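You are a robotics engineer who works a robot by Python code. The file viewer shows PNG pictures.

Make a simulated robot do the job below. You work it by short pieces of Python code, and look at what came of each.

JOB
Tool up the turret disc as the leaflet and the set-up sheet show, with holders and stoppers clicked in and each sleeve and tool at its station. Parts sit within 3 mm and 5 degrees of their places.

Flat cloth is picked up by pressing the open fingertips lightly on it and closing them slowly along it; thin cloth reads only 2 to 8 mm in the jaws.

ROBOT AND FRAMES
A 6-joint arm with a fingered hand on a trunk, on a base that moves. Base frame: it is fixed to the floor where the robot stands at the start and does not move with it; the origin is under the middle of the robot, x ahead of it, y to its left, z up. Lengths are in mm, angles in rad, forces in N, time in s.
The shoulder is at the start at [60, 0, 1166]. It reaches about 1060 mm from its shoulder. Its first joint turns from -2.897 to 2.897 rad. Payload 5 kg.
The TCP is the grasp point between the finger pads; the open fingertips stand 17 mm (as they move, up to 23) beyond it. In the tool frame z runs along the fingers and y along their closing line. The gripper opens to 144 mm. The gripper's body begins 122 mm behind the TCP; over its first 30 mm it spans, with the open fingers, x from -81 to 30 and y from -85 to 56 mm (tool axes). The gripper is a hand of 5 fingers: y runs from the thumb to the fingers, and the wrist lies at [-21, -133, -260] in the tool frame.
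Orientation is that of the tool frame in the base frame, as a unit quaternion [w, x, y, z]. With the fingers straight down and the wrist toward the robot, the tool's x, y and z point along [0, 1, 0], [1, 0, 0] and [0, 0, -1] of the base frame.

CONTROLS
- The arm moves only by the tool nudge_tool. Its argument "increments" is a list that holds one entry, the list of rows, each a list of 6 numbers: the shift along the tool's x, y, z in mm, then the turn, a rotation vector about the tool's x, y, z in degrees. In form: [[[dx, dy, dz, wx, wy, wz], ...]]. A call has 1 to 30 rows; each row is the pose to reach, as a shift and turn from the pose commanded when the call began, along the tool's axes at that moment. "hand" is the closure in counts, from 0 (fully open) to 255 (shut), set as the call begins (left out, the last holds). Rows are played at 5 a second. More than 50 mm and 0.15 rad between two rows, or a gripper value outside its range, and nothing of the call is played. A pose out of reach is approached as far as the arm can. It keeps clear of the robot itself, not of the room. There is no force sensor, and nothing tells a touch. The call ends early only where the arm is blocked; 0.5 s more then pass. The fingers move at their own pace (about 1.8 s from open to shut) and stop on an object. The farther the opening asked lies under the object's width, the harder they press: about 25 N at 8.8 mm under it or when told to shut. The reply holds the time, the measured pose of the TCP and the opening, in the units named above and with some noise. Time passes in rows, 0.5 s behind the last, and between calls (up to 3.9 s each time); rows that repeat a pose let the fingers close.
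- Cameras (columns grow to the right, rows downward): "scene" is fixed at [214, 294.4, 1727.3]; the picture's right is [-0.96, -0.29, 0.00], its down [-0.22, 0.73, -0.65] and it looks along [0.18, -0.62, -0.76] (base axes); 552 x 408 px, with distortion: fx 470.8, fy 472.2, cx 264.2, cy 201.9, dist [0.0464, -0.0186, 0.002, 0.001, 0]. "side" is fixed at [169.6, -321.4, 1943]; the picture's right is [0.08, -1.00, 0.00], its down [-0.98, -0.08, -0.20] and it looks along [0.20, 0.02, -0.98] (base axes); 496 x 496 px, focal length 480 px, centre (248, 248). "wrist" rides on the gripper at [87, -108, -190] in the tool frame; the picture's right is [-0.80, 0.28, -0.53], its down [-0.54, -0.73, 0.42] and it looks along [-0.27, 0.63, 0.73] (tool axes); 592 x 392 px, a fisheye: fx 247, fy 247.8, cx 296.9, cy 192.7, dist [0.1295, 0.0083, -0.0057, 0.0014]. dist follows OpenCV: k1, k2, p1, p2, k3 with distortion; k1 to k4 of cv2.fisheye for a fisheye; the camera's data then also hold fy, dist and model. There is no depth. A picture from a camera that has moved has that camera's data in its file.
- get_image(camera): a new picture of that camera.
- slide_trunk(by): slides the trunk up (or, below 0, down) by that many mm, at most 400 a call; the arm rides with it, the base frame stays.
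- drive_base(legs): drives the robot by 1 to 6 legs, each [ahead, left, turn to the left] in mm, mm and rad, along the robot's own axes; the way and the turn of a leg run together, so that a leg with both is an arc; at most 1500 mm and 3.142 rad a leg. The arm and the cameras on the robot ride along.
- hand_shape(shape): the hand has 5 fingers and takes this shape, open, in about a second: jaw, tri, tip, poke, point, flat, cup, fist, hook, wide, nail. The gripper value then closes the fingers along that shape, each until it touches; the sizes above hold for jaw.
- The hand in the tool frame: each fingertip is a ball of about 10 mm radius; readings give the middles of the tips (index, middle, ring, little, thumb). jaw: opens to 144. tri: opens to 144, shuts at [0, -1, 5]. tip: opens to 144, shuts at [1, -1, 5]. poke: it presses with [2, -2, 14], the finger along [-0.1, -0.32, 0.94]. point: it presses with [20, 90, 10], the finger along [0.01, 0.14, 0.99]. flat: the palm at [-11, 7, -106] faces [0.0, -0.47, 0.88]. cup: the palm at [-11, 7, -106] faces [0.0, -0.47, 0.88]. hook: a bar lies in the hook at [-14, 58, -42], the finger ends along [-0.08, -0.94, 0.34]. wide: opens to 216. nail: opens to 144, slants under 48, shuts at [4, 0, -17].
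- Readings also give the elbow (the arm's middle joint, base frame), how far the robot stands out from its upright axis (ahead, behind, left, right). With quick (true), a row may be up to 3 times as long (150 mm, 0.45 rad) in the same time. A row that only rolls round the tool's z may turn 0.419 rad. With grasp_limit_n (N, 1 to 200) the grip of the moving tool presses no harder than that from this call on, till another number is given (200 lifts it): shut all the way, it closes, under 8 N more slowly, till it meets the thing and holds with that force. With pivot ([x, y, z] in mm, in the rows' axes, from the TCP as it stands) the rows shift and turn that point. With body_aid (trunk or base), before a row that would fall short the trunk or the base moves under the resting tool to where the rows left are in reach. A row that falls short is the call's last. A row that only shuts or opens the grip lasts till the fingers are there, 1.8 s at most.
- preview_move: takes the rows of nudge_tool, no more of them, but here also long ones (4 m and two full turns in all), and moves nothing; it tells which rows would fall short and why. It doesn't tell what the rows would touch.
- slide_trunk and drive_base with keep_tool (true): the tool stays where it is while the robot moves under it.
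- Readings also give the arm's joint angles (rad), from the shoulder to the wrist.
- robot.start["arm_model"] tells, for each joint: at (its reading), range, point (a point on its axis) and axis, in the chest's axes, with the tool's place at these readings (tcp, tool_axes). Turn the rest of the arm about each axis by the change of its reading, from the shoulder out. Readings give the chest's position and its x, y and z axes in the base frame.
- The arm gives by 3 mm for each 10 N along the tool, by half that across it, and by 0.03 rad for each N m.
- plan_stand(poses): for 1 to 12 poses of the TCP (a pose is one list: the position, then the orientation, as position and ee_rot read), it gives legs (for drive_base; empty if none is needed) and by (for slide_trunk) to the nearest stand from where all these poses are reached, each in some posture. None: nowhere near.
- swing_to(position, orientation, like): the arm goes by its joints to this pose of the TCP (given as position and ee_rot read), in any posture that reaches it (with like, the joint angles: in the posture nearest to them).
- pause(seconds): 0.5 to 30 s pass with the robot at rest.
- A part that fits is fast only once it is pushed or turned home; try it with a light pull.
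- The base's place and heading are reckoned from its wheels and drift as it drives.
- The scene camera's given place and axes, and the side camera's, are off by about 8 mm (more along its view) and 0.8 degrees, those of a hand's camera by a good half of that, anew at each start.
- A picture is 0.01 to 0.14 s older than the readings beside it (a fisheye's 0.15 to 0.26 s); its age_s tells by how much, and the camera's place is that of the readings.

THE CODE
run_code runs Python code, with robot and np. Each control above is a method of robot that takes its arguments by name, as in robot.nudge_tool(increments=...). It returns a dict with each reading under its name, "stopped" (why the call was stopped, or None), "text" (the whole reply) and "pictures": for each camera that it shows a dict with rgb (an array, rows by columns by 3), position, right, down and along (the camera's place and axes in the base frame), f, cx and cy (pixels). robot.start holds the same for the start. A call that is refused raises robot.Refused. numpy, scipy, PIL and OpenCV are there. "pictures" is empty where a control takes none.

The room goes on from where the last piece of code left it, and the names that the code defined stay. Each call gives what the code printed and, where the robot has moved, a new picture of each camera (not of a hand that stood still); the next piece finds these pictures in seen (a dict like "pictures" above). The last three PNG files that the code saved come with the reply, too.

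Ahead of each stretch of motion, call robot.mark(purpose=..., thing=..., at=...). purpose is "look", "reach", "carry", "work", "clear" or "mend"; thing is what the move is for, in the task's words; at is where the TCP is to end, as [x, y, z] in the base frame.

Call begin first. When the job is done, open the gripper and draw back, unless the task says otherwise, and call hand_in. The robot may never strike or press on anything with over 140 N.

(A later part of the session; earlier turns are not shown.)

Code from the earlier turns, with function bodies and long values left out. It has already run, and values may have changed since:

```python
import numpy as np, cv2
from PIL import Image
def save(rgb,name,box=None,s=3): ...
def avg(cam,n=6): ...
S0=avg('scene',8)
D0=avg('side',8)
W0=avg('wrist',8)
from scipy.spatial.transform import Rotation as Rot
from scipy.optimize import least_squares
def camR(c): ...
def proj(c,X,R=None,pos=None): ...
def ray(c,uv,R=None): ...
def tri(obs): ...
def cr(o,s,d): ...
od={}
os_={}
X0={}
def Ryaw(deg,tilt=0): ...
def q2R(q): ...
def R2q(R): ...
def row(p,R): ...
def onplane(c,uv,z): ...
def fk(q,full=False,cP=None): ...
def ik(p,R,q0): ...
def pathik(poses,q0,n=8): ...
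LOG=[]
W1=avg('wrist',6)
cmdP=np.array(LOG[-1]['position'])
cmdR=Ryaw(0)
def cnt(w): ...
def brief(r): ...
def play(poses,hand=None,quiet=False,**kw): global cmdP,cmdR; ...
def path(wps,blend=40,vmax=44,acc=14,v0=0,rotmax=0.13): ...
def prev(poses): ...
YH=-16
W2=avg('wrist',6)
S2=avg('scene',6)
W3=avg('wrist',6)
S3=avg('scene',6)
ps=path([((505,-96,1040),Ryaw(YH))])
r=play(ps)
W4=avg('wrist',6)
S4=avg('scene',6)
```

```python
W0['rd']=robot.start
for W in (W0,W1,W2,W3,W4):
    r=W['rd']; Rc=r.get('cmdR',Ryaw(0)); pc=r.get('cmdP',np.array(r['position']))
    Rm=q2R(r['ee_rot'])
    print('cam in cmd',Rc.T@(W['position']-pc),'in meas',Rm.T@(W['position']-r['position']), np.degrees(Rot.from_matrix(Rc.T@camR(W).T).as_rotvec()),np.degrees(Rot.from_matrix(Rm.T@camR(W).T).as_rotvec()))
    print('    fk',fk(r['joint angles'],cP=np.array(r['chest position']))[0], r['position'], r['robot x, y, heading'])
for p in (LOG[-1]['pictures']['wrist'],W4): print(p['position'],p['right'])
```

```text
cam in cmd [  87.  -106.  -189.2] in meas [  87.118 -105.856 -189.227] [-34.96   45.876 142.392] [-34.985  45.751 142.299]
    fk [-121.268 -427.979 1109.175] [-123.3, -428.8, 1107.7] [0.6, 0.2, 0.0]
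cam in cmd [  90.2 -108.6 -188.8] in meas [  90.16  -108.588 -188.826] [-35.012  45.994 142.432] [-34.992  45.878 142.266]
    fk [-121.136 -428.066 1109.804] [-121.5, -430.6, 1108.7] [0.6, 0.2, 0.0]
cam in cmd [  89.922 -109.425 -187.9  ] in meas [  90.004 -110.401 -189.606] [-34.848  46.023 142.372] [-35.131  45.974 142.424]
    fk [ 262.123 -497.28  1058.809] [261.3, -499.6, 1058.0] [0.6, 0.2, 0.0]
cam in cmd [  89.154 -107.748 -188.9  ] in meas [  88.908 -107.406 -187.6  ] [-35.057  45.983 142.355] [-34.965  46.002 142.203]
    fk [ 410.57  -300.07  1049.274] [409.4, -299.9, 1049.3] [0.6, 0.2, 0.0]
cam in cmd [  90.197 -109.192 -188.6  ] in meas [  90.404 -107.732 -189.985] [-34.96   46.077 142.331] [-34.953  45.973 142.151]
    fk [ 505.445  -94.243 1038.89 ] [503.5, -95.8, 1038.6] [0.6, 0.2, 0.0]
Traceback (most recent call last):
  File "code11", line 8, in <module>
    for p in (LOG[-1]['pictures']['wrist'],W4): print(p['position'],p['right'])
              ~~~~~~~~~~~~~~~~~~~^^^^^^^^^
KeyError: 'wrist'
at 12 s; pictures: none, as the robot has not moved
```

```python
def sc(s,d,o=(0,0)): return {k:np.array(o)+np.array(v)/s for k,v in d.items()}
ow={}
ow['W2']=sc(2.5,dict(H1=(363,432),H2=(487,461),H3=(573,413),H4=(583,331),H5=(527,260),H6=(433,228),H7=(339,255),H8=(302,339),p8=(217,386),p2=(492,566),tr=(228,229),hA=(228,34),hB=(297,79),hC=(151,67),hD=(223,115),hE=(63,108),hF=(136,160),sB=(45,243),g2=(727,570),b2=(701,636),ul=(679,533)))
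ow['W3']=sc(2.5,dict(H1=(626,747),H8=(541,646),H7=(552,523),H6=(634,467),p8=(435,684),p2=(731,829),tr=(392,463),hA=(358,206),hB=(453,271),hC=(278,265),hD=(381,335),hE=(182,341),hF=(297,422),sA=(88,458),sB=(206,543),g2=(924,790),b2=(912,860),v2=(901,940),purpletip=(1027,810),bluetip=(1033,883),redtip=(1047,964),whitetip=(1016,744)))
ow['W4']=sc(2.5,dict(hA=(596,406),hB=(692,474),hC=(542,491),hD=(653,563),hE=(474,598),hF=(606,674),sA=(394,742),sB=(535,812),tl=(430,541),tr=(651,669),p6=(802,605),p8=(724,882),H8=(826,845),H1=(894,916),H2=(965,896),H3=(997,816),g1=(1079,724),b1=(1078,776),v1=(1078,832),g2=(1075,892)))
ow['W0']=sc(6,dict(H1=(159,584),H2=(294,675),H3=(400,671),H4=(418,593),H5=(353,491),H6=(241,411),H7=(135,397),H8=(93,466),p2=(254,823)),(250,0))
VIEWS={'S':S0,'D':D0,'W0':W0,'W2':W2,'W3':W3,'W4':W4}
POSE={k:(VIEWS[k]['rd']['cmdP'],VIEWS[k]['rd']['cmdR']) for k in ('W2','W3','W4')}
POSE['W0']=(np.array([-121.5,-430.6,1108.7]),Ryaw(0))
OBS={'S':dict(os_),'D':dict(od),**ow}
HE_R0=Rot.from_rotvec(np.radians([-34.97,46.0,142.3])).as_matrix()  # cam->tool
HE_t0=np.array([87,-108,-190.])
def orth(R):
    u,s,v=np.linalg.svd(R); return u@v
def rv2R(v): return Rot.from_rotvec(v).as_matrix()
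CAL={'he':np.zeros(6),'S':np.zeros(6),'D':np.zeros(6),'dev':{}}
def mkfixed(c,x):
    R=rv2R(np.radians(x[3:])).dot(orth(camR(c)).T).T
    q=dict(c); q['position']=np.array(c['position'])+x[:3]; q['right'],q['down'],q['along']=R; return q
def mkwrist(c,p,R,he=None,dev=np.zeros(6)):
    he=CAL['he'] if he is None else he
    Rt=rv2R(np.radians(dev[3:]))@R; pt=np.array(p)+dev[:3]
    Rc=Rt@rv2R(np.radians(he[3:]))@HE_R0
    q=dict(c); q['position']=pt+Rt@(HE_t0+he[:3]); q['right'],q['down'],q['along']=Rc.T; return q
def BA(OBS,Xi,sig=0.35,extra=None,verbose=True):
    names=[k for k in Xi if sum(k in o for o in OBS.values())>=2]
    wv=[k for k in OBS if k[0]=='W']
    x0=np.r_[CAL['he'],CAL['S'],CAL['D'],np.zeros(6*len(wv)),np.concatenate([Xi[k] for k in names])]
    def unpack(x):
        cams={'S':mkfixed(S0,x[6:12]),'D':mkfixed(D0,x[12:18])}
        for i,k in enumerate(wv): cams[k]=mkwrist(W0,*POSE[k],x[:6],x[18+6*i:24+6*i])
        X=dict(zip(names,x[18+6*len(wv):].reshape(-1,3)))
        return cams,X
    def f(x,det=False):
        cams,X=unpack(x); res=[];dd={}
        for v,o in OBS.items():
            ks=[k for k in o if k in X]
            e=proj(cams[v],np.array([X[k] for k in ks]))-np.array([o[k] for k in ks]); dd[v]=dict(zip(ks,e))
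            w=np.array([0.3 if k.endswith('tip') else 1 for k in ks])[:,None]
            res.append((e*w).ravel()/sig)
        if det: return dd
        res.append(x[:6]/[3,3,3,.4,.4,.4]); res.append(x[6:18]/np.tile([7,7,7,.6,.6,.6],2))
        for i,k in enumerate(wv): res.append(x[18+6*i:24+6*i]/(np.array([.6,.6,.6,.1,.1,.1])*(3 if k=='W0' else 1)))
        if extra: res.append(extra(cams,X,x))
        return np.concatenate(res)
    s=least_squares(f,x0,loss='soft_l1',f_scale=2)
    cams,X=unpack(s.x); x=s.x
    CAL['he']=x[:6];CAL['S']=x[6:12];CAL['D']=x[12:18]; CAL['dev']={k:x[18+6*i:24+6*i] for i,k in enumerate(wv)}
    if verbose:
        print('he',x[:6],'\nS',x[6:12],'\nD',x[12:18])
        for k in wv: print(k,CAL['dev'][k])
        for v,d in f(x,True).items(): 
            e=np.array(list(d.values())); print(v,len(e),'rms',np.sqrt((e**2).mean()).round(2),{k:a.round(1).tolist() for k,a in d.items() if np.abs(a).max()>.6})
    return cams,X
CAMS,X1=BA(OBS,X0)
for k in X1: print(k,X1[k].round(1))
```

```text
he [ 1.226 -0.201  1.581 -0.043 -0.101 -0.251] 
S [ 6.098 -8.572  1.071  0.408 -0.049 -0.095] 
D [-4.527 -1.768  8.085 -0.196  0.038  0.088]
W2 [ 0.02   0.294 -0.106  0.127 -0.014  0.004]
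W3 [-0.039 -0.868  0.321 -0.117  0.038 -0.031]
W4 [-0.045  0.453 -0.248 -0.009 -0.034  0.029]
W0 [ 0.493  0.552 -0.193 -0.117  0.033  0.096]
S 34 rms 0.26 {'sB': [-0.2, -0.6], 'redtip': [0.3, -1.2], 'purpletip': [0.2, -0.6]}
D 34 rms 0.21 {'redtip': [0.1, -0.7]}
W2 21 rms 0.19 {}
W3 22 rms 0.31 {'sB': [-0.8, 0.3], 'redtip': [-0.9, 0.6]}
W4 20 rms 0.32 {'hB': [0.9, -0.2], 'hE': [-0.2, 0.9], 'sA': [-0.0, -0.8]}
W0 9 rms 0.15 {}
H1 [ 379.4 -327.9  881.4]
H2 [ 389.2 -406.1  880.7]
H3 [ 450.3 -453.7  881.1]
H4 [ 527.6 -444.1  882.4]
H5 [ 576.1 -382.9  881.9]
H6 [ 566.6 -305.4  881.9]
H7 [ 505.3 -257.5  881.7]
H8 [ 427.4 -266.9  881.2]
p8 [ 400.1 -217.5  834.6]
p2 [ 339.8 -433.4  832. ]
p6 [ 615.6 -277.6  834.5]
hA [685.7 -58.6 890.6]
hB [ 663.6 -139.3  889.2]
hC [609.  -37.6 890.5]
hD [ 586.6 -117.7  890. ]
hE [532.5 -15.6 890.4]
hF [509.4 -96.9 891.2]
sA [454.9   4.9 870. ]
sB [432.1 -75.1 871.1]
tl [582.1  16.  829.4]
tr [ 535.8 -150.3  828.6]
g1 [ 551.3 -652.4  858.3]
b1 [ 493.7 -636.3  857.9]
v1 [ 435.9 -620.1  859. ]
g2 [ 377.8 -603.7  859.1]
b2 [ 320.6 -586.8  858.8]
v2 [ 262.1 -570.6  861.1]
ul [ 417.1 -575.6  822.4]
greentip [ 533.2 -720.2  930.3]
whitetip [ 416.6 -687.8  895.1]
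bluetip [ 300.8 -653.4  924. ]
redtip [ 243.9 -635.6  942.1]
purpletip [ 358.2 -668.   913.4]
orangetip [ 474.2 -702.9  896.6]
at 12 s; pictures: none, as the robot has not moved
```

```python
from scipy.ndimage import map_coordinates, gaussian_filter1d
def circ(X,r,n=48,ax=None,a=None):
    a=np.arange(n)*2*np.pi/n if a is None else np.asarray(a)
    B=np.eye(3) if ax is None else ax
    return np.array(X)+r*(np.outer(np.cos(a),B[:,0])+np.outer(np.sin(a),B[:,1]))
def samp(img,uv):
    return np.stack([map_coordinates(img[...,k],[uv[...,1]-.5,uv[...,0]-.5],order=3,mode='nearest',prefilter=False) for k in range(img.shape[2])],-1)
from scipy.ndimage import spline_filter
def pre(c):
    if '_sp' not in c: c['_sp']=np.stack([spline_filter(np.asarray(c['rgb'],float)[...,k],3) for k in range(3)],-1)
    return c['_sp']
def edges(c,uv,nrm,w=2.0,pol=0,ch=None):
    t=np.arange(-w-.5,w+.51,.1)
    pr=samp(pre(c),uv[:,None,:]+t[None,:,None]*nrm[:,None,:])
    g=np.gradient(gaussian_filter1d(pr,2,axis=1),.1,axis=1)
    if ch is not None: gm=g@np.array(ch)
    elif pol: gm=pol*g.mean(-1)
    else: gm=np.sqrt((g**2).mean(-1))
    gm=gm[:,5:-5]; tt=t[5:-5]; i=gm.argmax(1); ok=(i>0)&(i<len(tt)-1); i=np.clip(i,1,len(tt)-2); j=np.arange(len(i))
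    a,b,cc=gm[j,i-1],gm[j,i],gm[j,i+1]; d=tt[i]+.1*np.clip((a-cc)/(2*(a-2*b+cc)-1e-9),-1,1)
    return d,np.where(ok,b,0)
def fitcirc(c,X,r,pol=0,w=1.8,ch=None,a=None,gmin=4,fixr=False,it=3):
    a=np.arange(48)*2*np.pi/48 if a is None else np.asarray(a)
    off=np.zeros(2)
    for k in range(it):
        uv=proj(c,circ(X,r,a=a))+off; t=proj(c,circ(X,r,a=a+.01))+off-uv; n=np.stack([t[:,1],-t[:,0]],1); n/=np.linalg.norm(n,axis=1)[:,None]
        dr=proj(c,circ(X,r+1,a=a))+off-uv; n*=np.sign((n*dr).sum(1))[:,None]
        d,g=edges(c,uv,n,w if k==0 else min(w,1.2),pol,ch); m=g>gmin
        if m.sum()<8: return None
        A=np.c_[n,(n*dr).sum(1)*(0 if fixr else 1)][m]
        s=least_squares(lambda x:np.r_[A@x-d[m],1e-3*x],np.zeros(3),loss='cauchy',f_scale=.25)
        off+=s.x[:2]; r+=s.x[2]
    return dict(uv=proj(c,X)[0]+off,off=off,r=r,n=int(m.sum()),rms=float(np.sqrt(np.median(s.fun[:-3]**2))),pts=(uv+n*d[:,None])[m])
def show(c,box,s,curves=(),pts=(),name=None,gamma=1):
    im=255*(np.clip(np.asarray(c['rgb'],float),0,255)/255)**gamma
    im=np.array(Image.fromarray(im.astype(np.uint8)).crop(box).resize((int((box[2]-box[0])*s),int((box[3]-box[1])*s)),Image.BICUBIC))
    cols=[(255,0,0),(0,255,0),(0,160,255),(255,0,255)]
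    for cv in curves:
        col=cols[1]
        if isinstance(cv,tuple): cv,k=cv; col=cols[k]
        uv=(proj(c,cv)-box[:2])*s-.5
        for p in uv: cv2.circle(im,(int(round(p[0])),int(round(p[1]))),1,col,-1)
    for p in pts:
        p=(np.array(p)-box[:2])*s-.5; cv2.circle(im,(int(round(p[0])),int(round(p[1]))),2,cols[0],-1)
    if name: Image.fromarray(im).save(name)
    return im
def around(c,X,h):
    u=proj(c,X)[0]; return (int(u[0]-h),int(u[1]-h),int(u[0]-h)+2*h,int(u[1]-h)+2*h)
def recam():
    C={'S':mkfixed(S0,CAL['S']),'D':mkfixed(D0,CAL['D'])}
    for k in POSE: C[k]=mkwrist(VIEWS[k],*POSE[k],dev=CAL['dev'].get(k,np.zeros(6)))
    return C
for v in VIEWS.values(): pre(v)
CAMS=recam()
OB2={v:dict(o) for v,o in OBS.items()}
for v in OBS:
    out=[]
    for k in OBS[v]:
        X=X1.get(k)
        if X is None: continue
        if k[0]=='H': fs=[fitcirc(CAMS[v],X,13,pol=1)]
        elif k[0]=='h': fs=[fitcirc(CAMS[v],X,13,pol=1),fitcirc(CAMS[v],X,22.5,w=1.2,gmin=3)]
        elif k in('g1','g2','v1','v2'): fs=[fitcirc(CAMS[v],X,17.5,pol=-1),fitcirc(CAMS[v],X,6.5,pol=1)]
        elif k in('b1','b2'): fs=[fitcirc(CAMS[v],X,9,pol=1)]
        elif k[0]=='s': fs=[fitcirc(CAMS[v],X-[0,0,15],20,ch=[-.5,-.4,.5])]
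        else: continue
        out.append(k+' '+' '.join('r%.1f(%.1f,%.1f|%.2f)'%(f['r'],*f['off'],f['rms']) for f in fs if f))
        if k[0]!='s' and fs[0] and v!='W0': OB2[v][k]=fs[0]['uv']
    print(v,'; '.join(out))
```

```text
S H1 r12.8(-0.1,-0.0|0.11); H2 r12.7(0.1,0.2|0.10); H3 r12.8(0.1,0.3|0.12); H4 r12.7(0.1,0.6|0.10); H5 r12.7(0.0,0.6|0.10); H6 r12.7(0.1,0.3|0.15); H7 r12.9(-0.1,0.2|0.11); H8 r12.9(-0.2,-0.0|0.14); hA r13.2(0.1,0.1|0.18) r22.8(-0.1,0.2|0.09); hB r12.7(0.2,-0.1|0.13) r22.8(0.1,-0.1|0.12); hC r13.3(0.1,0.2|0.10) r23.0(-0.2,0.4|0.07); hD r12.9(0.4,-0.1|0.09) r22.9(0.1,0.0|0.12); hE r13.3(0.4,0.1|0.10) r23.0(0.1,-0.0|0.14); hF r13.2(0.2,0.5|0.10) r22.7(-0.1,0.4|0.13); sA r19.2(-0.4,0.1|0.07); sB r19.1(-0.2,-0.0|0.07); g1 r17.0(0.1,0.1|0.10) r5.7(0.0,0.1|0.14); b1 r8.9(0.2,-0.1|0.12); v1 r16.7(-0.0,0.1|0.06) r7.7(0.1,0.2|0.09); g2 r17.0(-0.0,-0.1|0.09) r5.8(0.1,0.1|0.11); b2 r9.0(0.4,-0.3|0.10); v2 r16.6(0.1,0.1|0.07) r7.9(0.1,0.1|0.18)
D H1 r13.4(0.1,-0.1|0.09); H2 r13.4(-0.3,0.1|0.07); H3 r13.3(0.1,0.2|0.07); H4 r13.0(0.1,0.3|0.09); H5 r13.0(0.2,0.2|0.11); H6 r12.9(0.2,0.1|0.08); H7 r13.3(0.0,0.0|0.08); H8 r13.3(-0.1,-0.2|0.07); hA r12.9(0.5,0.2|0.18) r22.7(0.4,0.2|0.12); hB r12.9(0.2,0.1|0.09) r22.9(0.1,0.1|0.15); hC r12.9(0.1,0.2|0.13) r22.9(-0.0,0.2|0.13); hD r13.2(0.3,0.2|0.11) r22.8(0.1,0.1|0.13); hE r13.0(0.1,0.3|0.16) r22.7(0.1,0.1|0.15); hF r13.2(-0.1,0.3|0.11) r22.8(-0.2,-0.0|0.10); sA r19.2(-0.8,-0.4|0.08); sB r19.3(-0.2,-0.2|0.06); g1 r17.0(0.1,-0.2|0.09) r6.4(-0.0,-0.1|0.06); b1 r9.7(0.2,0.2|0.15); v1 r16.8(-0.1,0.1|0.10) r8.2(-0.2,0.1|0.07); g2 r16.7(-0.1,-0.1|0.08) r6.8(-0.1,0.0|0.08); b2 r10.3(0.3,0.2|0.10); v2 r16.8(-0.1,0.2|0.07) r8.2(0.0,0.2|0.06)
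W2 H1 r13.1(0.4,0.5|0.17); H2 r13.1(-0.0,0.6|0.10); H3 r12.7(0.4,0.4|0.12); H4 r12.2(0.3,0.9|0.16); H5 r12.6(0.3,0.5|0.10); H6 r12.8(0.4,0.5|0.14); H7 r12.9(0.3,0.4|0.12); H8 r13.0(0.4,0.2|0.14); hA r12.4(0.4,0.3|0.11) r23.0(0.3,0.3|0.17); hB r12.6(0.3,-0.1|0.08) r23.0(0.3,0.0|0.10); hC r12.7(-0.1,0.2|0.17) r23.0(-0.1,0.2|0.11); hD r12.7(0.3,0.3|0.13) r22.8(0.2,0.4|0.20); hE r12.8(-0.1,0.6|0.09) r23.1(-0.2,0.4|0.09); hF r12.9(-0.0,0.8|0.07) r23.0(-0.1,0.8|0.14); sB r19.2(-0.2,-0.2|0.07); g2 r17.1(0.5,-0.0|0.17) r6.6(0.7,-0.1|0.14); b2 r9.8(1.1,0.8|0.16)
W3 H1 r13.1(0.2,0.3|0.15); H8 r13.2(0.2,0.3|0.08); H7 r13.0(0.2,0.6|0.15); H6 r13.1(0.3,0.6|0.14); hA r12.9(0.6,0.6|0.14) r22.9(0.4,0.7|0.12); hB r12.8(0.5,0.3|0.19) r23.0(0.4,0.4|0.12); hC r13.0(0.1,0.7|0.18) r22.9(0.1,0.8|0.14); hD r13.0(0.3,0.8|0.18) r22.8(0.3,0.9|0.11); hE r13.2(0.3,1.3|0.09) r22.8(0.2,1.1|0.12); hF r13.3(0.2,1.2|0.16) r22.8(-0.0,1.0|0.13); sA r19.2(-0.5,-0.2|0.09); sB r19.1(0.4,0.4|0.07); g2 r18.2(0.3,-0.5|0.17) r6.5(0.5,0.1|0.19); b2 r9.5(0.9,0.7|0.13); v2 r16.6(0.1,0.1|0.07) r7.9(-0.2,0.2|0.14)
W4 hA r12.7(0.5,1.1|0.12) r23.0(0.4,1.2|0.11); hB r12.6(0.7,0.9|0.12) r23.0(0.6,0.9|0.13); hC r13.0(0.4,1.2|0.19) r22.9(0.1,1.2|0.09); hD r12.8(0.6,1.3|0.14) r22.8(0.3,1.0|0.17); hE r13.4(0.5,1.9|0.10) r22.4(0.6,0.8|0.21); hF r13.4(0.0,1.1|0.18) r22.7(0.1,1.0|0.22); sA r19.1(0.2,0.6|0.06); sB r19.0(0.6,0.6|0.06); H8 r13.0(0.4,0.3|0.11); H1 r13.2(0.2,0.5|0.15); H2 r12.8(0.0,0.6|0.17); H3 r12.4(-0.0,0.4|0.11); g1 r16.4(0.7,0.4|0.18) r5.8(0.6,0.5|0.09); b1 r8.4(1.0,0.5|0.14); v1 r16.7(0.9,0.5|0.11) r7.3(0.6,0.5|0.08); g2 r16.7(0.8,0.4|0.19) r5.8(0.7,0.6|0.09)
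W0 H1 r11.9(0.1,0.4|0.10); H2 r11.7(0.0,0.3|0.11); H3 r11.6(-0.1,0.3|0.09); H4 r11.8(-0.3,0.4|0.09); H5 r11.8(-0.1,0.6|0.14); H6 r12.0(-0.1,0.7|0.12); H7 r11.7(-0.2,0.2|0.08); H8 r12.3(0.0,0.2|0.13)
at 12 s; pictures: none, as the robot has not moved
```

```python
def blob(c,uv,rad=3.0):
    img=np.asarray(c['rgb'],float).mean(-1); uv=np.array(uv,float)
    for it in range(4):
        yy,xx=np.mgrid[int(uv[1])-6:int(uv[1])+7,int(uv[0])-6:int(uv[0])+7]
        v=img[yy,xx]; m=np.hypot(xx+.5-uv[0],yy+.5-uv[1])<rad
        lo=np.percentile(v[m],15); hi=v[m].max(); w=np.clip((v-lo)/(hi-lo)-.2,0,.4)*m
        uv=np.array([((xx+.5)*w).sum(),((yy+.5)*w).sum()])/w.sum()
    return uv
def remeasure(OBS,X,CAMS):
    O={}
    for v in OBS:
        O[v]={}
        for k in OBS[v]:
            if k not in X: continue
            c=CAMS[v]; f=None
            if k[0]=='H': f=fitcirc(c,X[k],13,pol=1)
            elif k[0]=='h':
                f=fitcirc(c,X[k],13,pol=1)
            elif k in('g1','g2','v1','v2'):
                f=fitcirc(c,X[k],{'g':6.3,'v':8}[k[0]],pol=1)
            elif k in('b1','b2'): f=fitcirc(c,X[k],9.6,pol=1)
            elif k in('sA','sB'): f=fitcirc(c,X[k],19.2,ch=[-.5,-.4,.5])
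            elif k.endswith('tip'): O[v][k]=OBS[v][k]; continue
            else: continue
            if f and f['rms']<.25: O[v][k]=f['uv']
    return O
X2={k:v.copy() for k,v in X1.items()}
for k in('sA','sB'): X2[k][2]-=15
def struct(cams,X,x):
    r=[]
    H=np.array([X['H%d'%i] for i in range(1,9)]); c=H.mean(0); a=np.radians(45*np.arange(8))
    z=((H[:,0]-c[0])+1j*(H[:,1]-c[1])); m=(z*np.exp(-1j*a)).mean(); e=z-m*np.exp(1j*a)
    r+= [e.real/.1,e.imag/.1,(H[:,2]-c[2])/.25]
    h=np.array([X['h'+k][2] for k in 'ABCDEF']); r.append((h-h.mean())/.3)
    h=np.array([X[k][2] for k in ('g1','b1','v1','g2','b2','v2')]); r.append((h-h.mean())/.4)
    r.append([(X['sA'][2]-X['sB'][2])/.2])
    return np.concatenate(r)
for it in range(2):
    OB2=remeasure(OBS,X2,CAMS)
    CAMS,X2=BA(OB2,X2,sig=.2,extra=struct,verbose=it==1)
for k in X2: print(k,X2[k].round(1))
H=np.array([X2['H%d'%i] for i in range(1,9)]); print(H.mean(0),np.linalg.norm(H-H.mean(0),axis=1),np.degrees(np.arctan2(*(H[4]-H[0])[1::-1])))
```

```text
he [ 2.086  2.077  0.899  1.087 -0.276 -0.35 ] 
S [-5.131 -2.682 -3.705  0.05  -0.21   0.129] 
D [-4.244  2.397 11.491 -0.442  0.418  0.321]
W2 [ 0.678 -0.075  0.093  0.014 -0.07   0.021]
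W3 [-0.894  0.55  -0.538 -0.022  0.058 -0.034]
W4 [ 0.418 -0.561  0.31   0.011  0.143  0.017]
W0 [-2.12   0.784  0.542  0.001 -1.002  0.08 ]
S 28 rms 0.21 {'redtip': [-0.0, -0.9]}
D 28 rms 0.19 {'redtip': [0.2, -0.6]}
W2 5 rms 2.88 {'H1': [-1.2, 1.0], 'H7': [-1.6, 0.5], 'H8': [8.5, -0.1], 'hF': [0.3, -1.7], 'b2': [0.2, -1.5]}
W3 8 rms 0.58 {'hE': [-1.9, 0.1], 'redtip': [-0.7, 0.7]}
W4 5 rms 0.91 {'g1': [-1.0, -2.2], 'b1': [-0.5, 1.1]}
W0 8 rms 0.13 {}
H1 [ 373.5 -327.6  879.7]
H2 [ 383.  -405.1  879.6]
H3 [ 444.6 -453.2  879.6]
H4 [ 522.2 -443.7  879.6]
H5 [ 570.3 -382.1  879.5]
H6 [ 560.8 -304.6  879.5]
H7 [ 499.2 -256.5  879.8]
H8 [ 421.6 -265.9  879.6]
hA [679.1 -56.8 886.5]
hB [ 656.9 -138.   886.5]
hC [602.1 -35.9 886.5]
hD [ 580.1 -117.2  886.5]
hE [525.6 -15.1 886.3]
hF [501.7 -95.1 886.3]
sA [447.2   7.6 855.6]
sB [424.  -73.  855.6]
g1 [ 545.8 -652.   859.1]
b1 [ 488.8 -636.8  858.8]
v1 [ 430.8 -620.   858.4]
g2 [ 373.2 -604.1  858.2]
b2 [ 313.8 -588.4  858.5]
v2 [ 256.4 -572.4  858.7]
greentip [ 528.7 -719.5  931.6]
whitetip [ 413.1 -690.6  889.7]
bluetip [ 296.4 -655.9  920.3]
redtip [ 239.2 -637.9  939.3]
purpletip [ 354.3 -670.5  908.8]
orangetip [ 469.6 -702.8  897.4]
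[ 471.902 -354.849  879.586] [102.08  102.124 102.12  102.1   102.118 102.099 102.109 102.177] -15.50022832818088
at 12 s; pictures: none, as the robot has not moved
```

```python
CAL={'he':np.zeros(6),'S':np.zeros(6),'D':np.zeros(6),'dev':{}}
_,X1=BA(OBS,X0,verbose=False); CAMS=recam()
X2={k:v.copy() for k,v in X1.items()}
for k in('sA','sB'): X2[k][2]-=15
for it in range(2):
    OB2=remeasure(OBS,X2,CAMS)
    _,X2=BA(OB2,X2,sig=.2,extra=struct,verbose=it==1); CAMS=recam()
for k in X2: print(k,X2[k].round(1))
H=np.array([X2['H%d'%i] for i in range(1,9)]); print(H.mean(0),np.linalg.norm(H-H.mean(0),axis=1),np.degrees(np.arctan2(*(H[4]-H[0])[1::-1])))
```

```text
he [ 1.658  0.647  0.707  0.004 -0.238 -0.248] 
S [ 2.988 -5.619 -3.116  0.06  -0.256 -0.099] 
D [-6.384 -2.245  7.421 -0.27  -0.058  0.15 ]
W2 [ 0.156  0.392 -0.144  0.075 -0.024  0.007]
W3 [-0.107 -1.169  0.484 -0.105  0.104 -0.039]
W4 [-0.013  0.478 -0.309  0.01  -0.058  0.04 ]
W0 [-0.124  0.693 -0.295 -0.05  -0.071  0.02 ]
S 28 rms 0.18 {'redtip': [0.1, -1.2]}
D 28 rms 0.15 {'redtip': [0.1, -0.7]}
W2 17 rms 0.06 {}
W3 19 rms 0.21 {'redtip': [-0.8, 0.7]}
W4 16 rms 0.08 {}
W0 8 rms 0.1 {}
H1 [ 379.3 -329.6  882.1]
H2 [ 388.5 -407.1  881.9]
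H3 [ 449.9 -455.2  882. ]
H4 [ 527.3 -445.9  882. ]
H5 [ 575.5 -384.6  882. ]
H6 [ 566.2 -307.2  882. ]
H7 [ 504.9 -259.   882.1]
H8 [ 427.4 -268.3  882. ]
hA [685.5 -60.8 890. ]
hB [ 662.7 -141.3  890.1]
hC [608.3 -39.2 890.2]
hD [ 585.7 -119.8  890.2]
hE [531.2 -17.5 890. ]
hF [508.7 -98.3 890.1]
sA [454.6   4.1 857. ]
sB [431.9 -76.6 857. ]
g1 [ 550.4 -652.7  862.5]
b1 [ 492.5 -637.1  862.4]
v1 [ 435.1 -620.3  862.5]
g2 [ 377.4 -604.2  862.6]
b2 [ 319.4 -588.5  862.5]
v2 [ 261.7 -572.   862.4]
greentip [ 532. -720.  935.]
whitetip [ 416.5 -688.8  897.5]
bluetip [ 300.8 -654.5  926.1]
redtip [ 243.9 -636.7  944.1]
purpletip [ 358.2 -669.   915.5]
orangetip [ 473.4 -702.9  901. ]
[ 477.378 -357.126  882.015] [101.904 101.903 101.881 101.879 101.91  101.891 101.899 101.885] -15.657490539437845
at 12 s; pictures: none, as the robot has not moved
```

```python
def ball(c,X,r,n=40):
    d=np.array(X)-c['position']; d/=np.linalg.norm(d); a=np.cross(d,[0,0,1.]); a/=np.linalg.norm(a); b=np.cross(d,a)
    return circ(X,r,n,ax=np.c_[a,b,d])
def tips(r): return [r['cmdP']+r['cmdR']@np.array(t) for t in r['fingertips']]
def fixS(q): 
    c=mkfixed(q,CAL['S']); return c
def fixD(q): return mkfixed(q,CAL['D'])
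ims=[]
c=mkwrist(W4,*POSE['W4']); T=tips(W4['rd'])
show(c,(240,170,360,330),8,[ball(c,T[i],10) for i in (0,1,4)],name='a.png',gamma=.6)
for q,W in ((S2,W2),(S3,W3),(S4,W4)):
    c=fixS(q); T=tips(W['rd'])
    ims.append(show(c,around(c,W['rd']['cmdP'],42),7,[ball(c,T[i],10,20) for i in (0,1,4)],gamma=.6))
Image.fromarray(np.hstack(ims)).save('b.png')
c=CAMS['W2']
for v in ('S','D','W2','W3','W4'):
    c=CAMS[v]; o=[]
    for k in ('hF','hE','hD','hC'):
        az=np.arctan2(*(c['position']-X2[k])[1::-1]); a=az+np.linspace(-1,1,25)
        best=[]
        for z in np.arange(846,860,.25):
            uv=proj(c,circ(np.r_[X2[k][:2],z],22.9,a=a)); uv2=proj(c,circ(np.r_[X2[k][:2],z-1],22.9,a=a))
            best.append(((samp(pre(c),uv2)-samp(pre(c),uv)).mean(),z-.5))
        o.append(max(best)[1])
    print(v,'holder foot z',o)
c=CAMS['W3']
show(c,(10,100,160,260),8,[circ(X2[k],19.2) for k in('sA','sB')]+[(circ(X2[k]+[0,0,14],11),0) for k in('sA','sB')]+[circ(X2['hF'],22.9),circ(X2['hF']-[0,0,37],22.9)],name='c.png',gamma=.7)
```

```text
S holder foot z [np.float64(854.5), np.float64(855.0), np.float64(854.5), np.float64(854.75)]
D holder foot z [np.float64(855.5), np.float64(856.0), np.float64(855.25), np.float64(855.75)]
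W2 holder foot z [np.float64(854.25), np.float64(854.25), np.float64(854.25), np.float64(854.25)]
W3 holder foot z [np.float64(854.5), np.float64(855.0), np.float64(855.25), np.float64(854.75)]
W4 holder foot z [np.float64(855.25), np.float64(856.0), np.float64(854.75), np.float64(854.75)]
at 12 s; pictures: a.png, b.png, c.png
```

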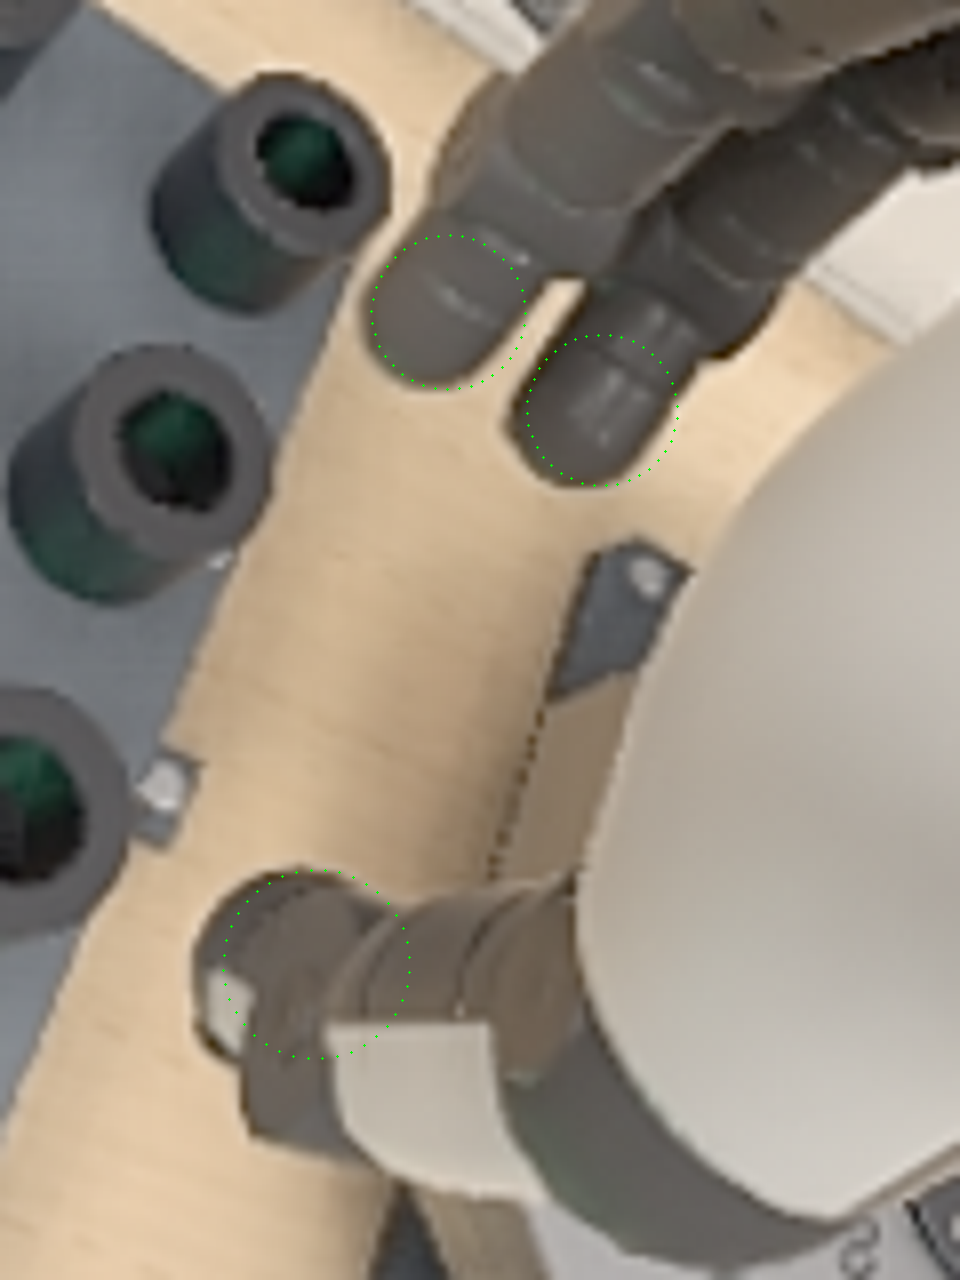

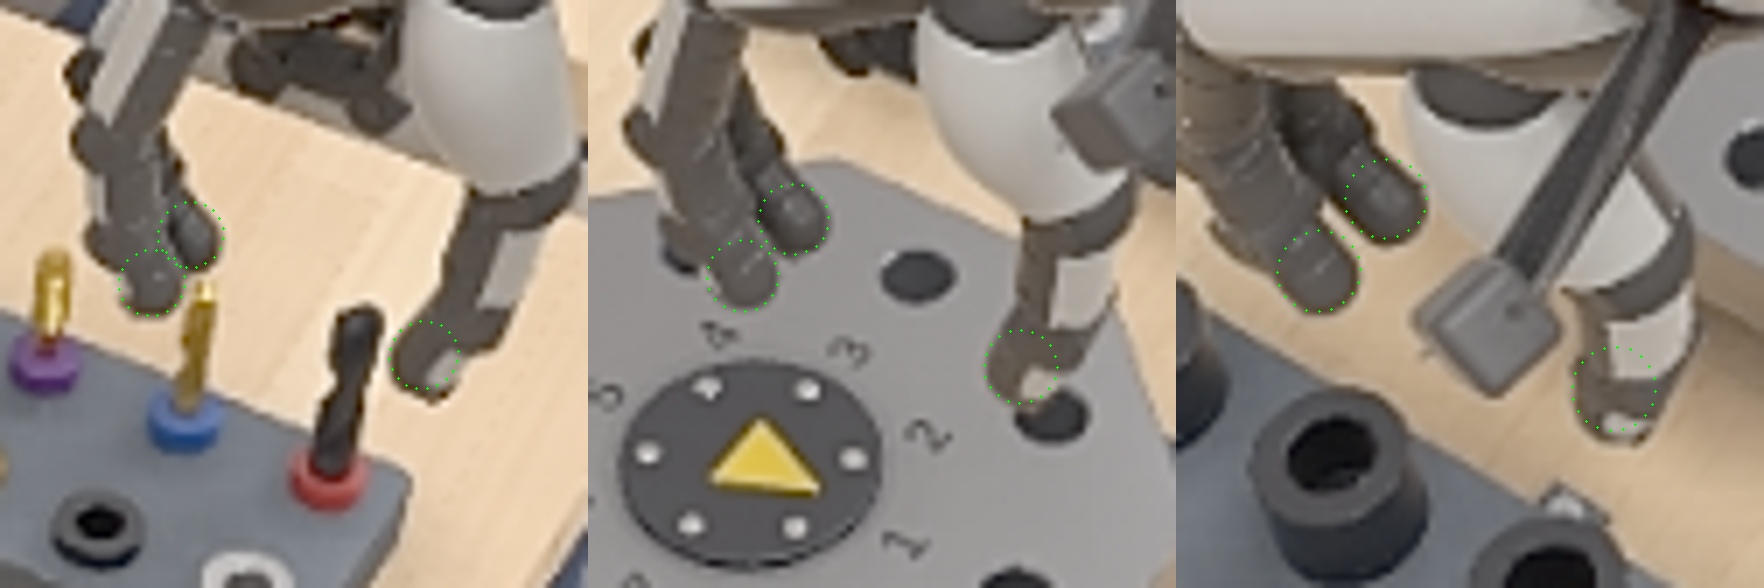

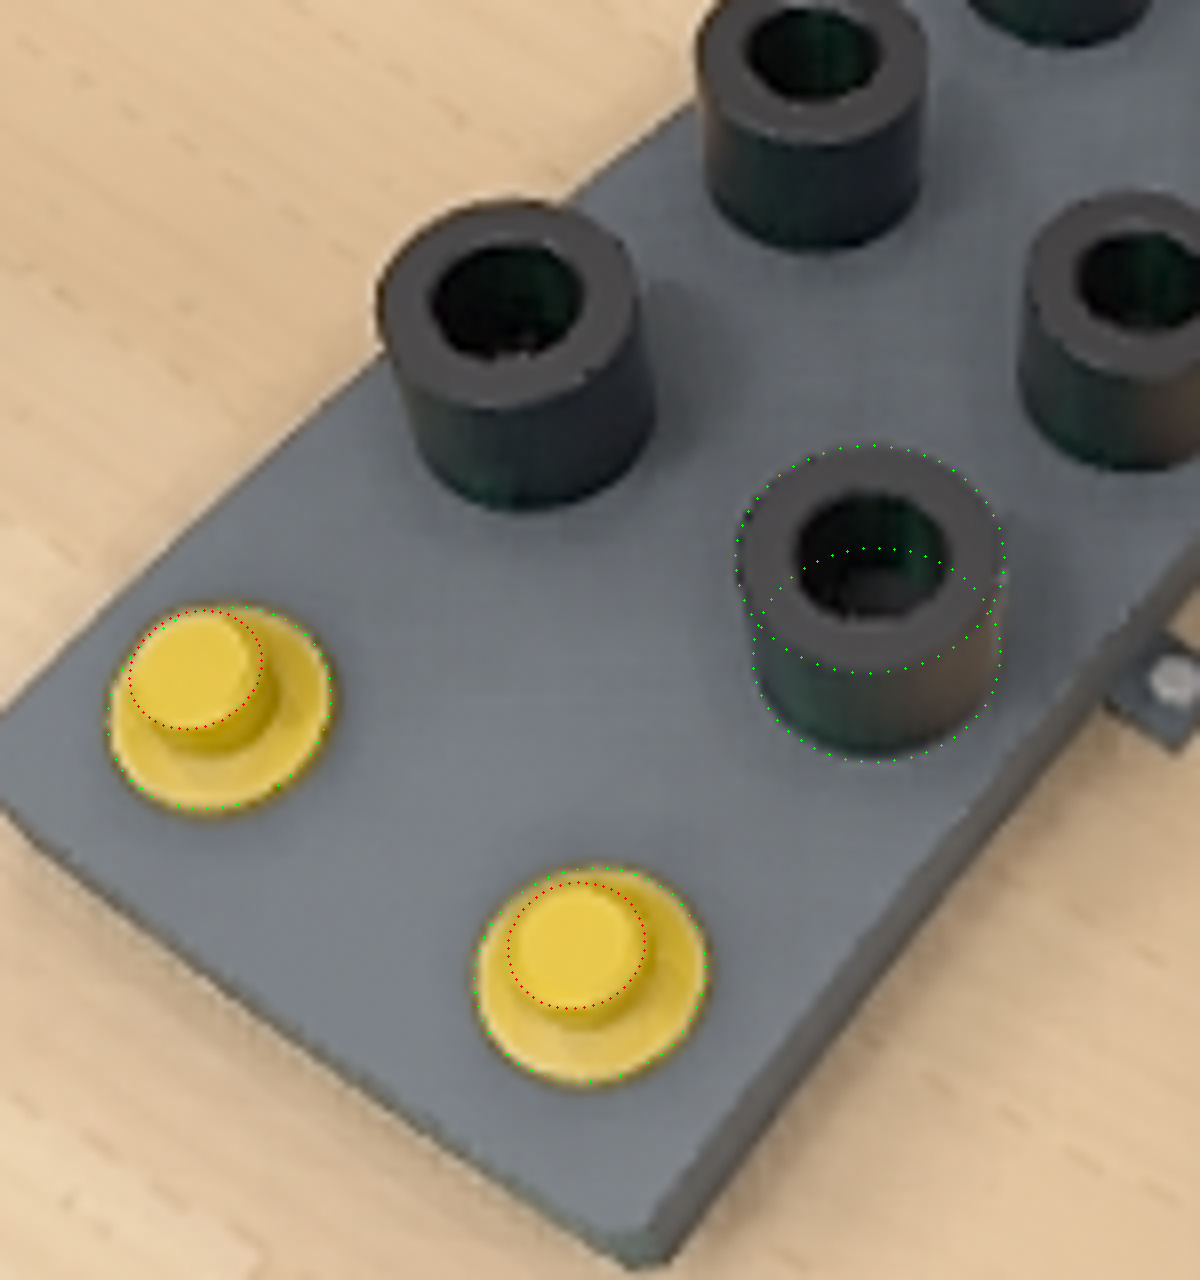

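```python
robot.mark(purpose='reach',thing='first holder',at=[508.7,-98.3,881])
r=robot.slide_trunk(by=-80); cmdP=cmdP+[0,0,-80]; r['cmdP']=cmdP.copy(); r['cmdR']=cmdR.copy(); LOG.append(r); brief(r)
YP=-61
ps=path([(np.r_[X2['hF'][:2],912],Ryaw(YP))])
r=play(ps)
def look(n=4,fixed=True):
    r=LOG[-1]
    w=avg('wrist',n); pre(w); w['rd']=r
    o={'W':mkwrist(w,cmdP,cmdR),'raw':w,'rd':r,'p':cmdP.copy(),'R':cmdR.copy()}
    if fixed:
        s=avg('scene',n); d=avg('side',n); pre(s); pre(d); o['S']=fixS(s); o['D']=fixD(d)
    return o
L=look(); L5=L
c=L['W']
for k in ('hA','hB','hC','hD','hE','hF'):
    f=fitcirc(c,X2[k],13,pol=1,w=3); print(k,f and (f['off'],f['r'],f['rms'],f['n']))
show(c,(100,60,420,380),4,[circ(X2[k],13,24) for k in X2 if k[0]=='h']+[circ(X2[k],19.2,24) for k in ('sA','sB')]+[(ball(c,t,10,24),0) for t in np.array(tips(r))[[0,1,4]]],name='a.png',gamma=.7)
c=L['S']; show(c,around(c,cmdP,70),7,name='b.png',gamma=.7); 
```

```text
t 13.2 pos [505.8, -96.3, 958.2] cmd [505. -96. 960.] d [ 0.8 -0.3 -1.8] rot err [-0.02 -0.16 -0.01] w 62.9 stop None
   tips [11.4, 41.7, 6.2] [-13.5, 41.1, 4.6] [-0.1, -43.2, 4.0] q [0.251, -0.347, 0.0, 2.22, -0.213, 0.719, -0.141] chest [0.8, 0.9, 958.2]
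t 15.2 pos [509.5, -97.0, 911.7] cmd [508.7 -98.3 912. ] d [ 0.8  1.3 -0.3] rot err [ 0.25 -0.05 -0.29] w 62.9 stop None
   tips [11.4, 41.7, 6.2] [-13.5, 41.1, 4.6] [-0.1, -43.2, 4.0] q [-0.023, -0.175, 0.0, 2.192, -1.018, 1.091, 1.187] chest [1.0, 1.0, 958.1]
   !! joints allow a turn about the tool's z of: [2.967, -0.698]
hA (array([ 0.285, -0.541]), np.float64(12.874076043386461), 0.1867688069891674, 48)
hB (array([-0.283,  0.195]), np.float64(12.732089012186384), 0.14768759196118833, 48)
hC (array([-1.329, -1.537]), np.float64(12.896848183743016), 0.1315373501573283, 44)
hD (array([-1.55 , -0.486]), np.float64(13.052974934866079), 0.17392600964185329, 48)
hE (array([-3.389, -2.375]), np.float64(13.367860047797729), 0.21422445780252336, 39)
hF (array([-2.607, -0.876]), np.float64(13.037133574104475), 0.17094672417644743, 45)
at 15 s; pictures: scene, wrist, side, a.png, b.png
```

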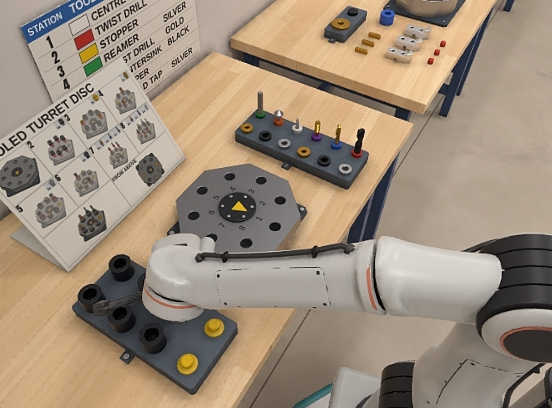

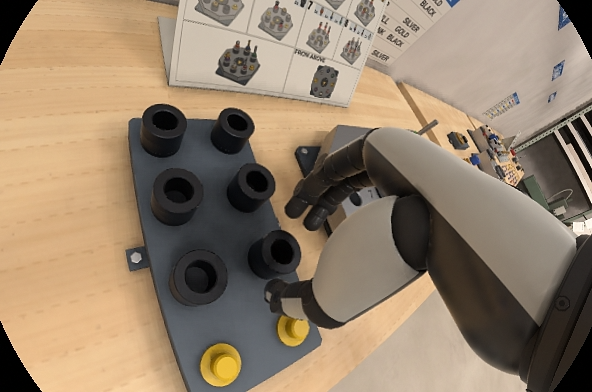

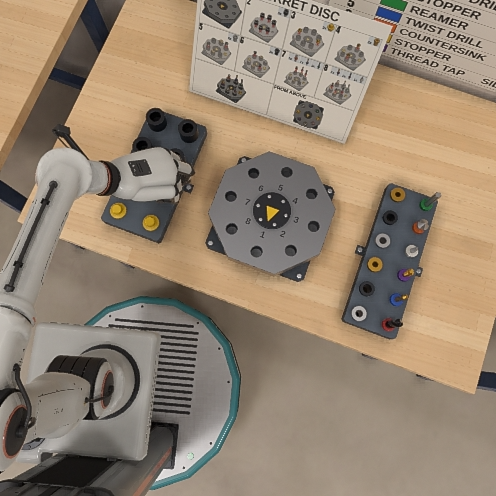

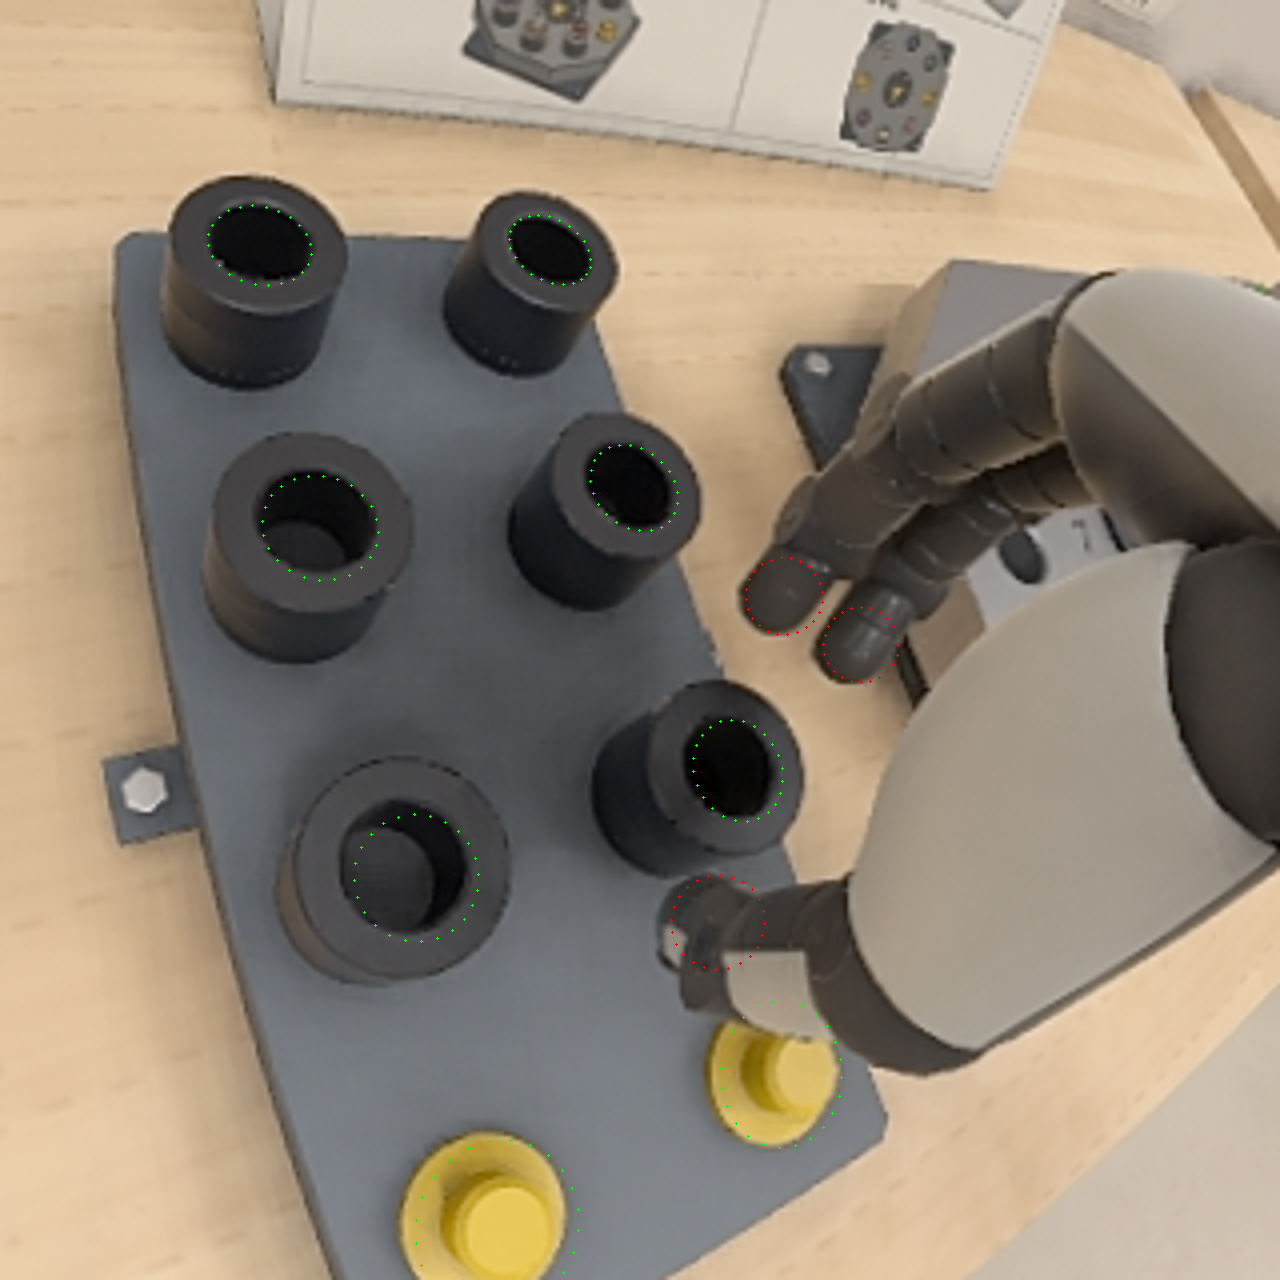

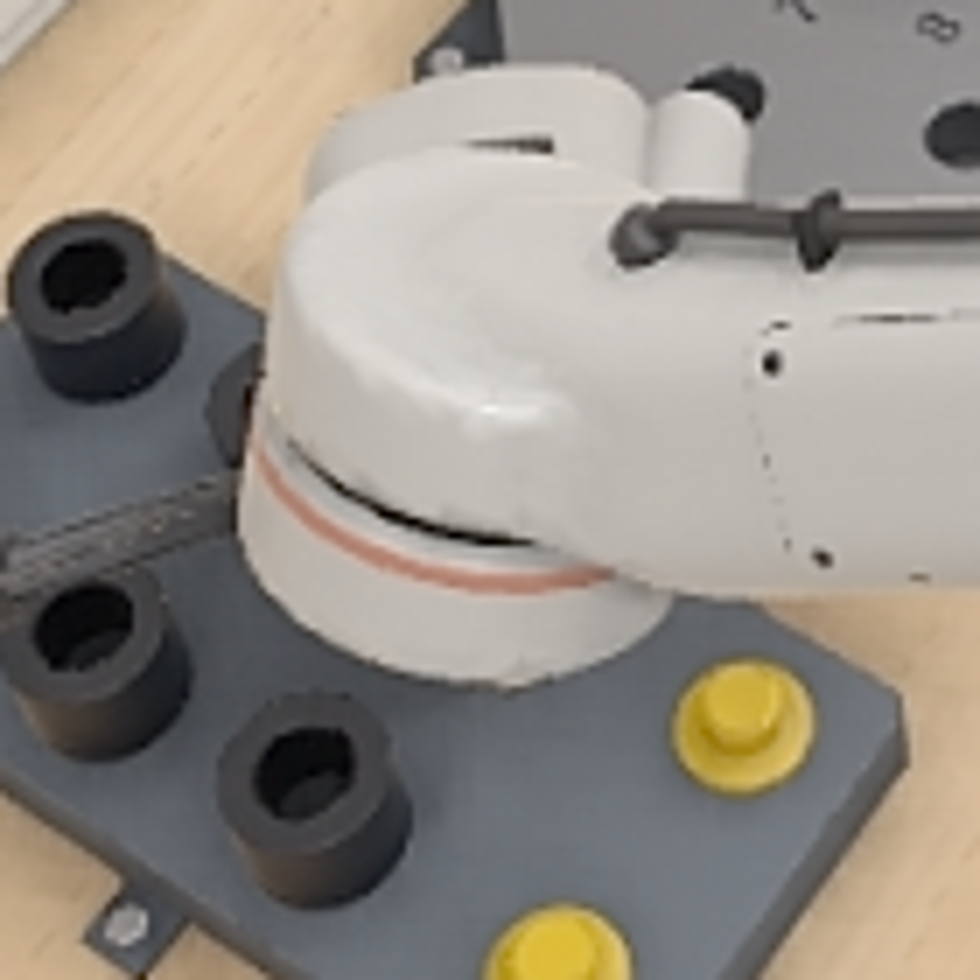

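```python
def addview(name,L,keys,w=4):
    VIEWS[name]=L['raw']; POSE[name]=(L['p'],L['R']); OBS[name]={k:proj(L['W'],X2[k])[0] for k in keys}
def feat(c,k,X=None,w=1.8):
    X=X2[k] if X is None else X
    if k[0] in 'Hh': return fitcirc(c,X,13,pol=1,w=w)
    if k in('g1','g2','v1','v2','b1','b2'): return fitcirc(c,X,{'g':6.3,'v':8,'b':9.6}[k[0]],pol=1,w=w)
    if k in('sA','sB'): return fitcirc(c,X,19.2,ch=[-.5,-.4,.5],w=w)
def resect(L,keys,w=4,sig=(1.5,.3),verbose=True):
    dev=np.zeros(6)
    for it in range(3):
        c=mkwrist(L['raw'],L['p'],L['R'],dev=dev); o={}
        for k in keys:
            f=feat(c,k,w=w if it==0 else 2)
            if f and f['rms']<.33 and f['n']>30: o[k]=f['uv']
        Xs=np.array([X2[k] for k in o]); U=np.array(list(o.values()))
        g=lambda d:np.r_[(proj(mkwrist(L['raw'],L['p'],L['R'],dev=d),Xs)-U).ravel()/.2,d[:3]/sig[0],d[3:]/sig[1]]
        s=least_squares(g,dev,loss='soft_l1',f_scale=2); dev=s.x
    L['dev']=dev; L['Wr']=mkwrist(L['raw'],L['p'],L['R'],dev=dev); L['obs']=o
    if verbose: print('dev',dev.round(2),{k:(.2*s.fun[2*i:2*i+2]).round(2).tolist() for i,k in enumerate(o)})
    return dev
resect(L5,['hA','hB','hC','hD','hE','hF','sA'])
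VIEWS['W5']=L5['raw']; POSE['W5']=(L5['p'],L5['R']); OB2['W5']=L5['obs']
_,X3=BA(OB2,X2,sig=.2,extra=struct); CAMS=recam()
for k in ('H1','H5','hF','hA','g1'): print(k,X3[k].round(1),(X3[k]-X2[k]).round(1))
```

```text
dev [-2.23 -0.97  1.51  0.14 -0.42  0.85] {'hA': [-0.14, 0.08], 'hB': [-0.15, 0.01], 'hC': [0.02, -0.25], 'hD': [0.1, -0.03], 'hE': [0.69, 0.34], 'hF': [0.07, -0.05], 'sA': [-0.41, -0.08]}
he [ 0.203  2.422  0.794  0.065 -0.232 -0.289] 
S [ 5.274 -6.096 -3.166  0.032 -0.191 -0.139] 
D [-3.596 -4.041  8.35  -0.268  0.048  0.12 ]
W2 [ 0.009  0.253 -0.329  0.045 -0.    -0.06 ]
W3 [ 0.013 -1.212  0.129 -0.106  0.142 -0.103]
W4 [ 0.217  0.823 -0.704 -0.003 -0.048 -0.024]
W0 [-0.689  0.405 -0.434 -0.072 -0.074 -0.045]
W5 [-0.173 -0.049  1.108  0.001 -0.074  0.604]
S 28 rms 0.19 {'redtip': [0.1, -1.2]}
D 28 rms 0.15 {'redtip': [0.1, -0.7]}
W2 17 rms 0.06 {}
W3 19 rms 0.21 {'redtip': [-0.8, 0.7]}
W4 16 rms 0.12 {}
W0 8 rms 0.1 {}
W5 7 rms 0.14 {}
H1 [ 380.4 -331.5  881. ] [ 1.1 -1.9 -1.1]
H5 [ 576.8 -386.7  880.8] [ 1.3 -2.  -1.2]
hF [510.1 -99.9 888.7] [ 1.5 -1.6 -1.4]
hA [687.  -62.5 888.6] [ 1.6 -1.8 -1.4]
g1 [ 551.5 -655.   861.3] [ 1.1 -2.4 -1.1]
at 15 s; pictures: none, as the robot has not moved
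```

```python
L6=look()
print(L6['raw']['age_s'],L5['raw']['age_s'],L6['raw']['position'],L5['raw']['position'],L6['raw']['r']['taken'],L5['raw']['r']['taken'])
resect(L6,['hA','hB','hC','hD','hE','hF','sA'])
print(np.abs(L6['raw']['rgb']-L5['raw']['rgb']).mean())
for k in L6['obs']: print(k,L6['obs'][k]-L5['obs'][k])
Rr=camR(L6['raw']).T@HE_R0.T; print('reading rot err',np.degrees(Rot.from_matrix(Rr@cmdR.T).as_rotvec()))
print('fk',fk(LOG[-1]['joint angles'],cP=np.array(LOG[-1]['chest position']))[0],np.degrees(Rot.from_matrix(fk(LOG[-1]['joint angles'])[1]@cmdR.T).as_rotvec()))
```

```text
0.215 0.215 [ 533.2   40.3 1101.7] [ 533.2   40.3 1101.7]  
dev [-1.92  1.1   1.69  0.13 -0.48  0.82] {'hA': [-0.17, 0.09], 'hB': [-0.14, 0.01], 'hC': [-0.01, -0.28], 'hD': [0.07, -0.05], 'hE': [0.64, 0.29], 'hF': [0.15, 0.04], 'sA': [-0.44, -0.11]}
9.04997005136514
hA [0.01  0.011]
hB [-0.026 -0.014]
hC [-0.005  0.017]
hD [ 0.01  -0.005]
hE [-0.012 -0.002]
hF [-0.1   -0.134]
sA [-0.001 -0.001]
reading rot err [ 0.292 -0.035 -0.268]
fk [509.327 -95.285 911.306] [ 0.229 -0.095 -0.315]
at 15 s; pictures: none, as the robot has not moved
```

```python
def wait(s=.5):
    r=robot.pause(seconds=s); r['cmdP']=cmdP.copy(); r['cmdR']=cmdR.copy(); LOG.append(r); brief(r); return r
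wait()
L6=look()
resect(L6,['hA','hB','hC','hD','hE','hF','sA'])
for k in L6['obs']: print(k,L6['obs'][k]-L5['obs'][k])
Rr=camR(L6['raw']).T@HE_R0.T; print('reading rot err',np.degrees(Rot.from_matrix(Rr@cmdR.T).as_rotvec()))
```

```text
t 15.7 pos [509.4, -97.0, 911.9] cmd [508.7 -98.3 912. ] d [ 0.7  1.3 -0.1] rot err [ 0.22  0.06 -0.18] w 62.9 stop None
   tips [11.4, 41.7, 6.2] [-13.5, 41.1, 4.6] [-0.1, -43.2, 4.0] q [-0.023, -0.175, 0.0, 2.19, -1.018, 1.091, 1.183] chest [0.9, 1.0, 958.1]
dev [-2.76  1.3  -0.03  0.38 -0.23 -0.02] {'hA': [-0.01, 0.15], 'hB': [-0.19, -0.04], 'hC': [-0.02, -0.48], 'hD': [-0.11, -0.01], 'hE': [0.56, 0.15], 'hF': [0.23, 0.23], 'sA': [-0.38, -0.08]}
hA [-2.101 -1.335]
hB [-1.191 -2.049]
hC [-0.911 -0.314]
hD [-0.205 -1.682]
hE [0.52  0.152]
hF [ 0.309 -1.669]
sA [ 1.556 -0.409]
reading rot err [ 0.277  0.057 -0.159]
at 16 s; pictures: scene, wrist, side
```

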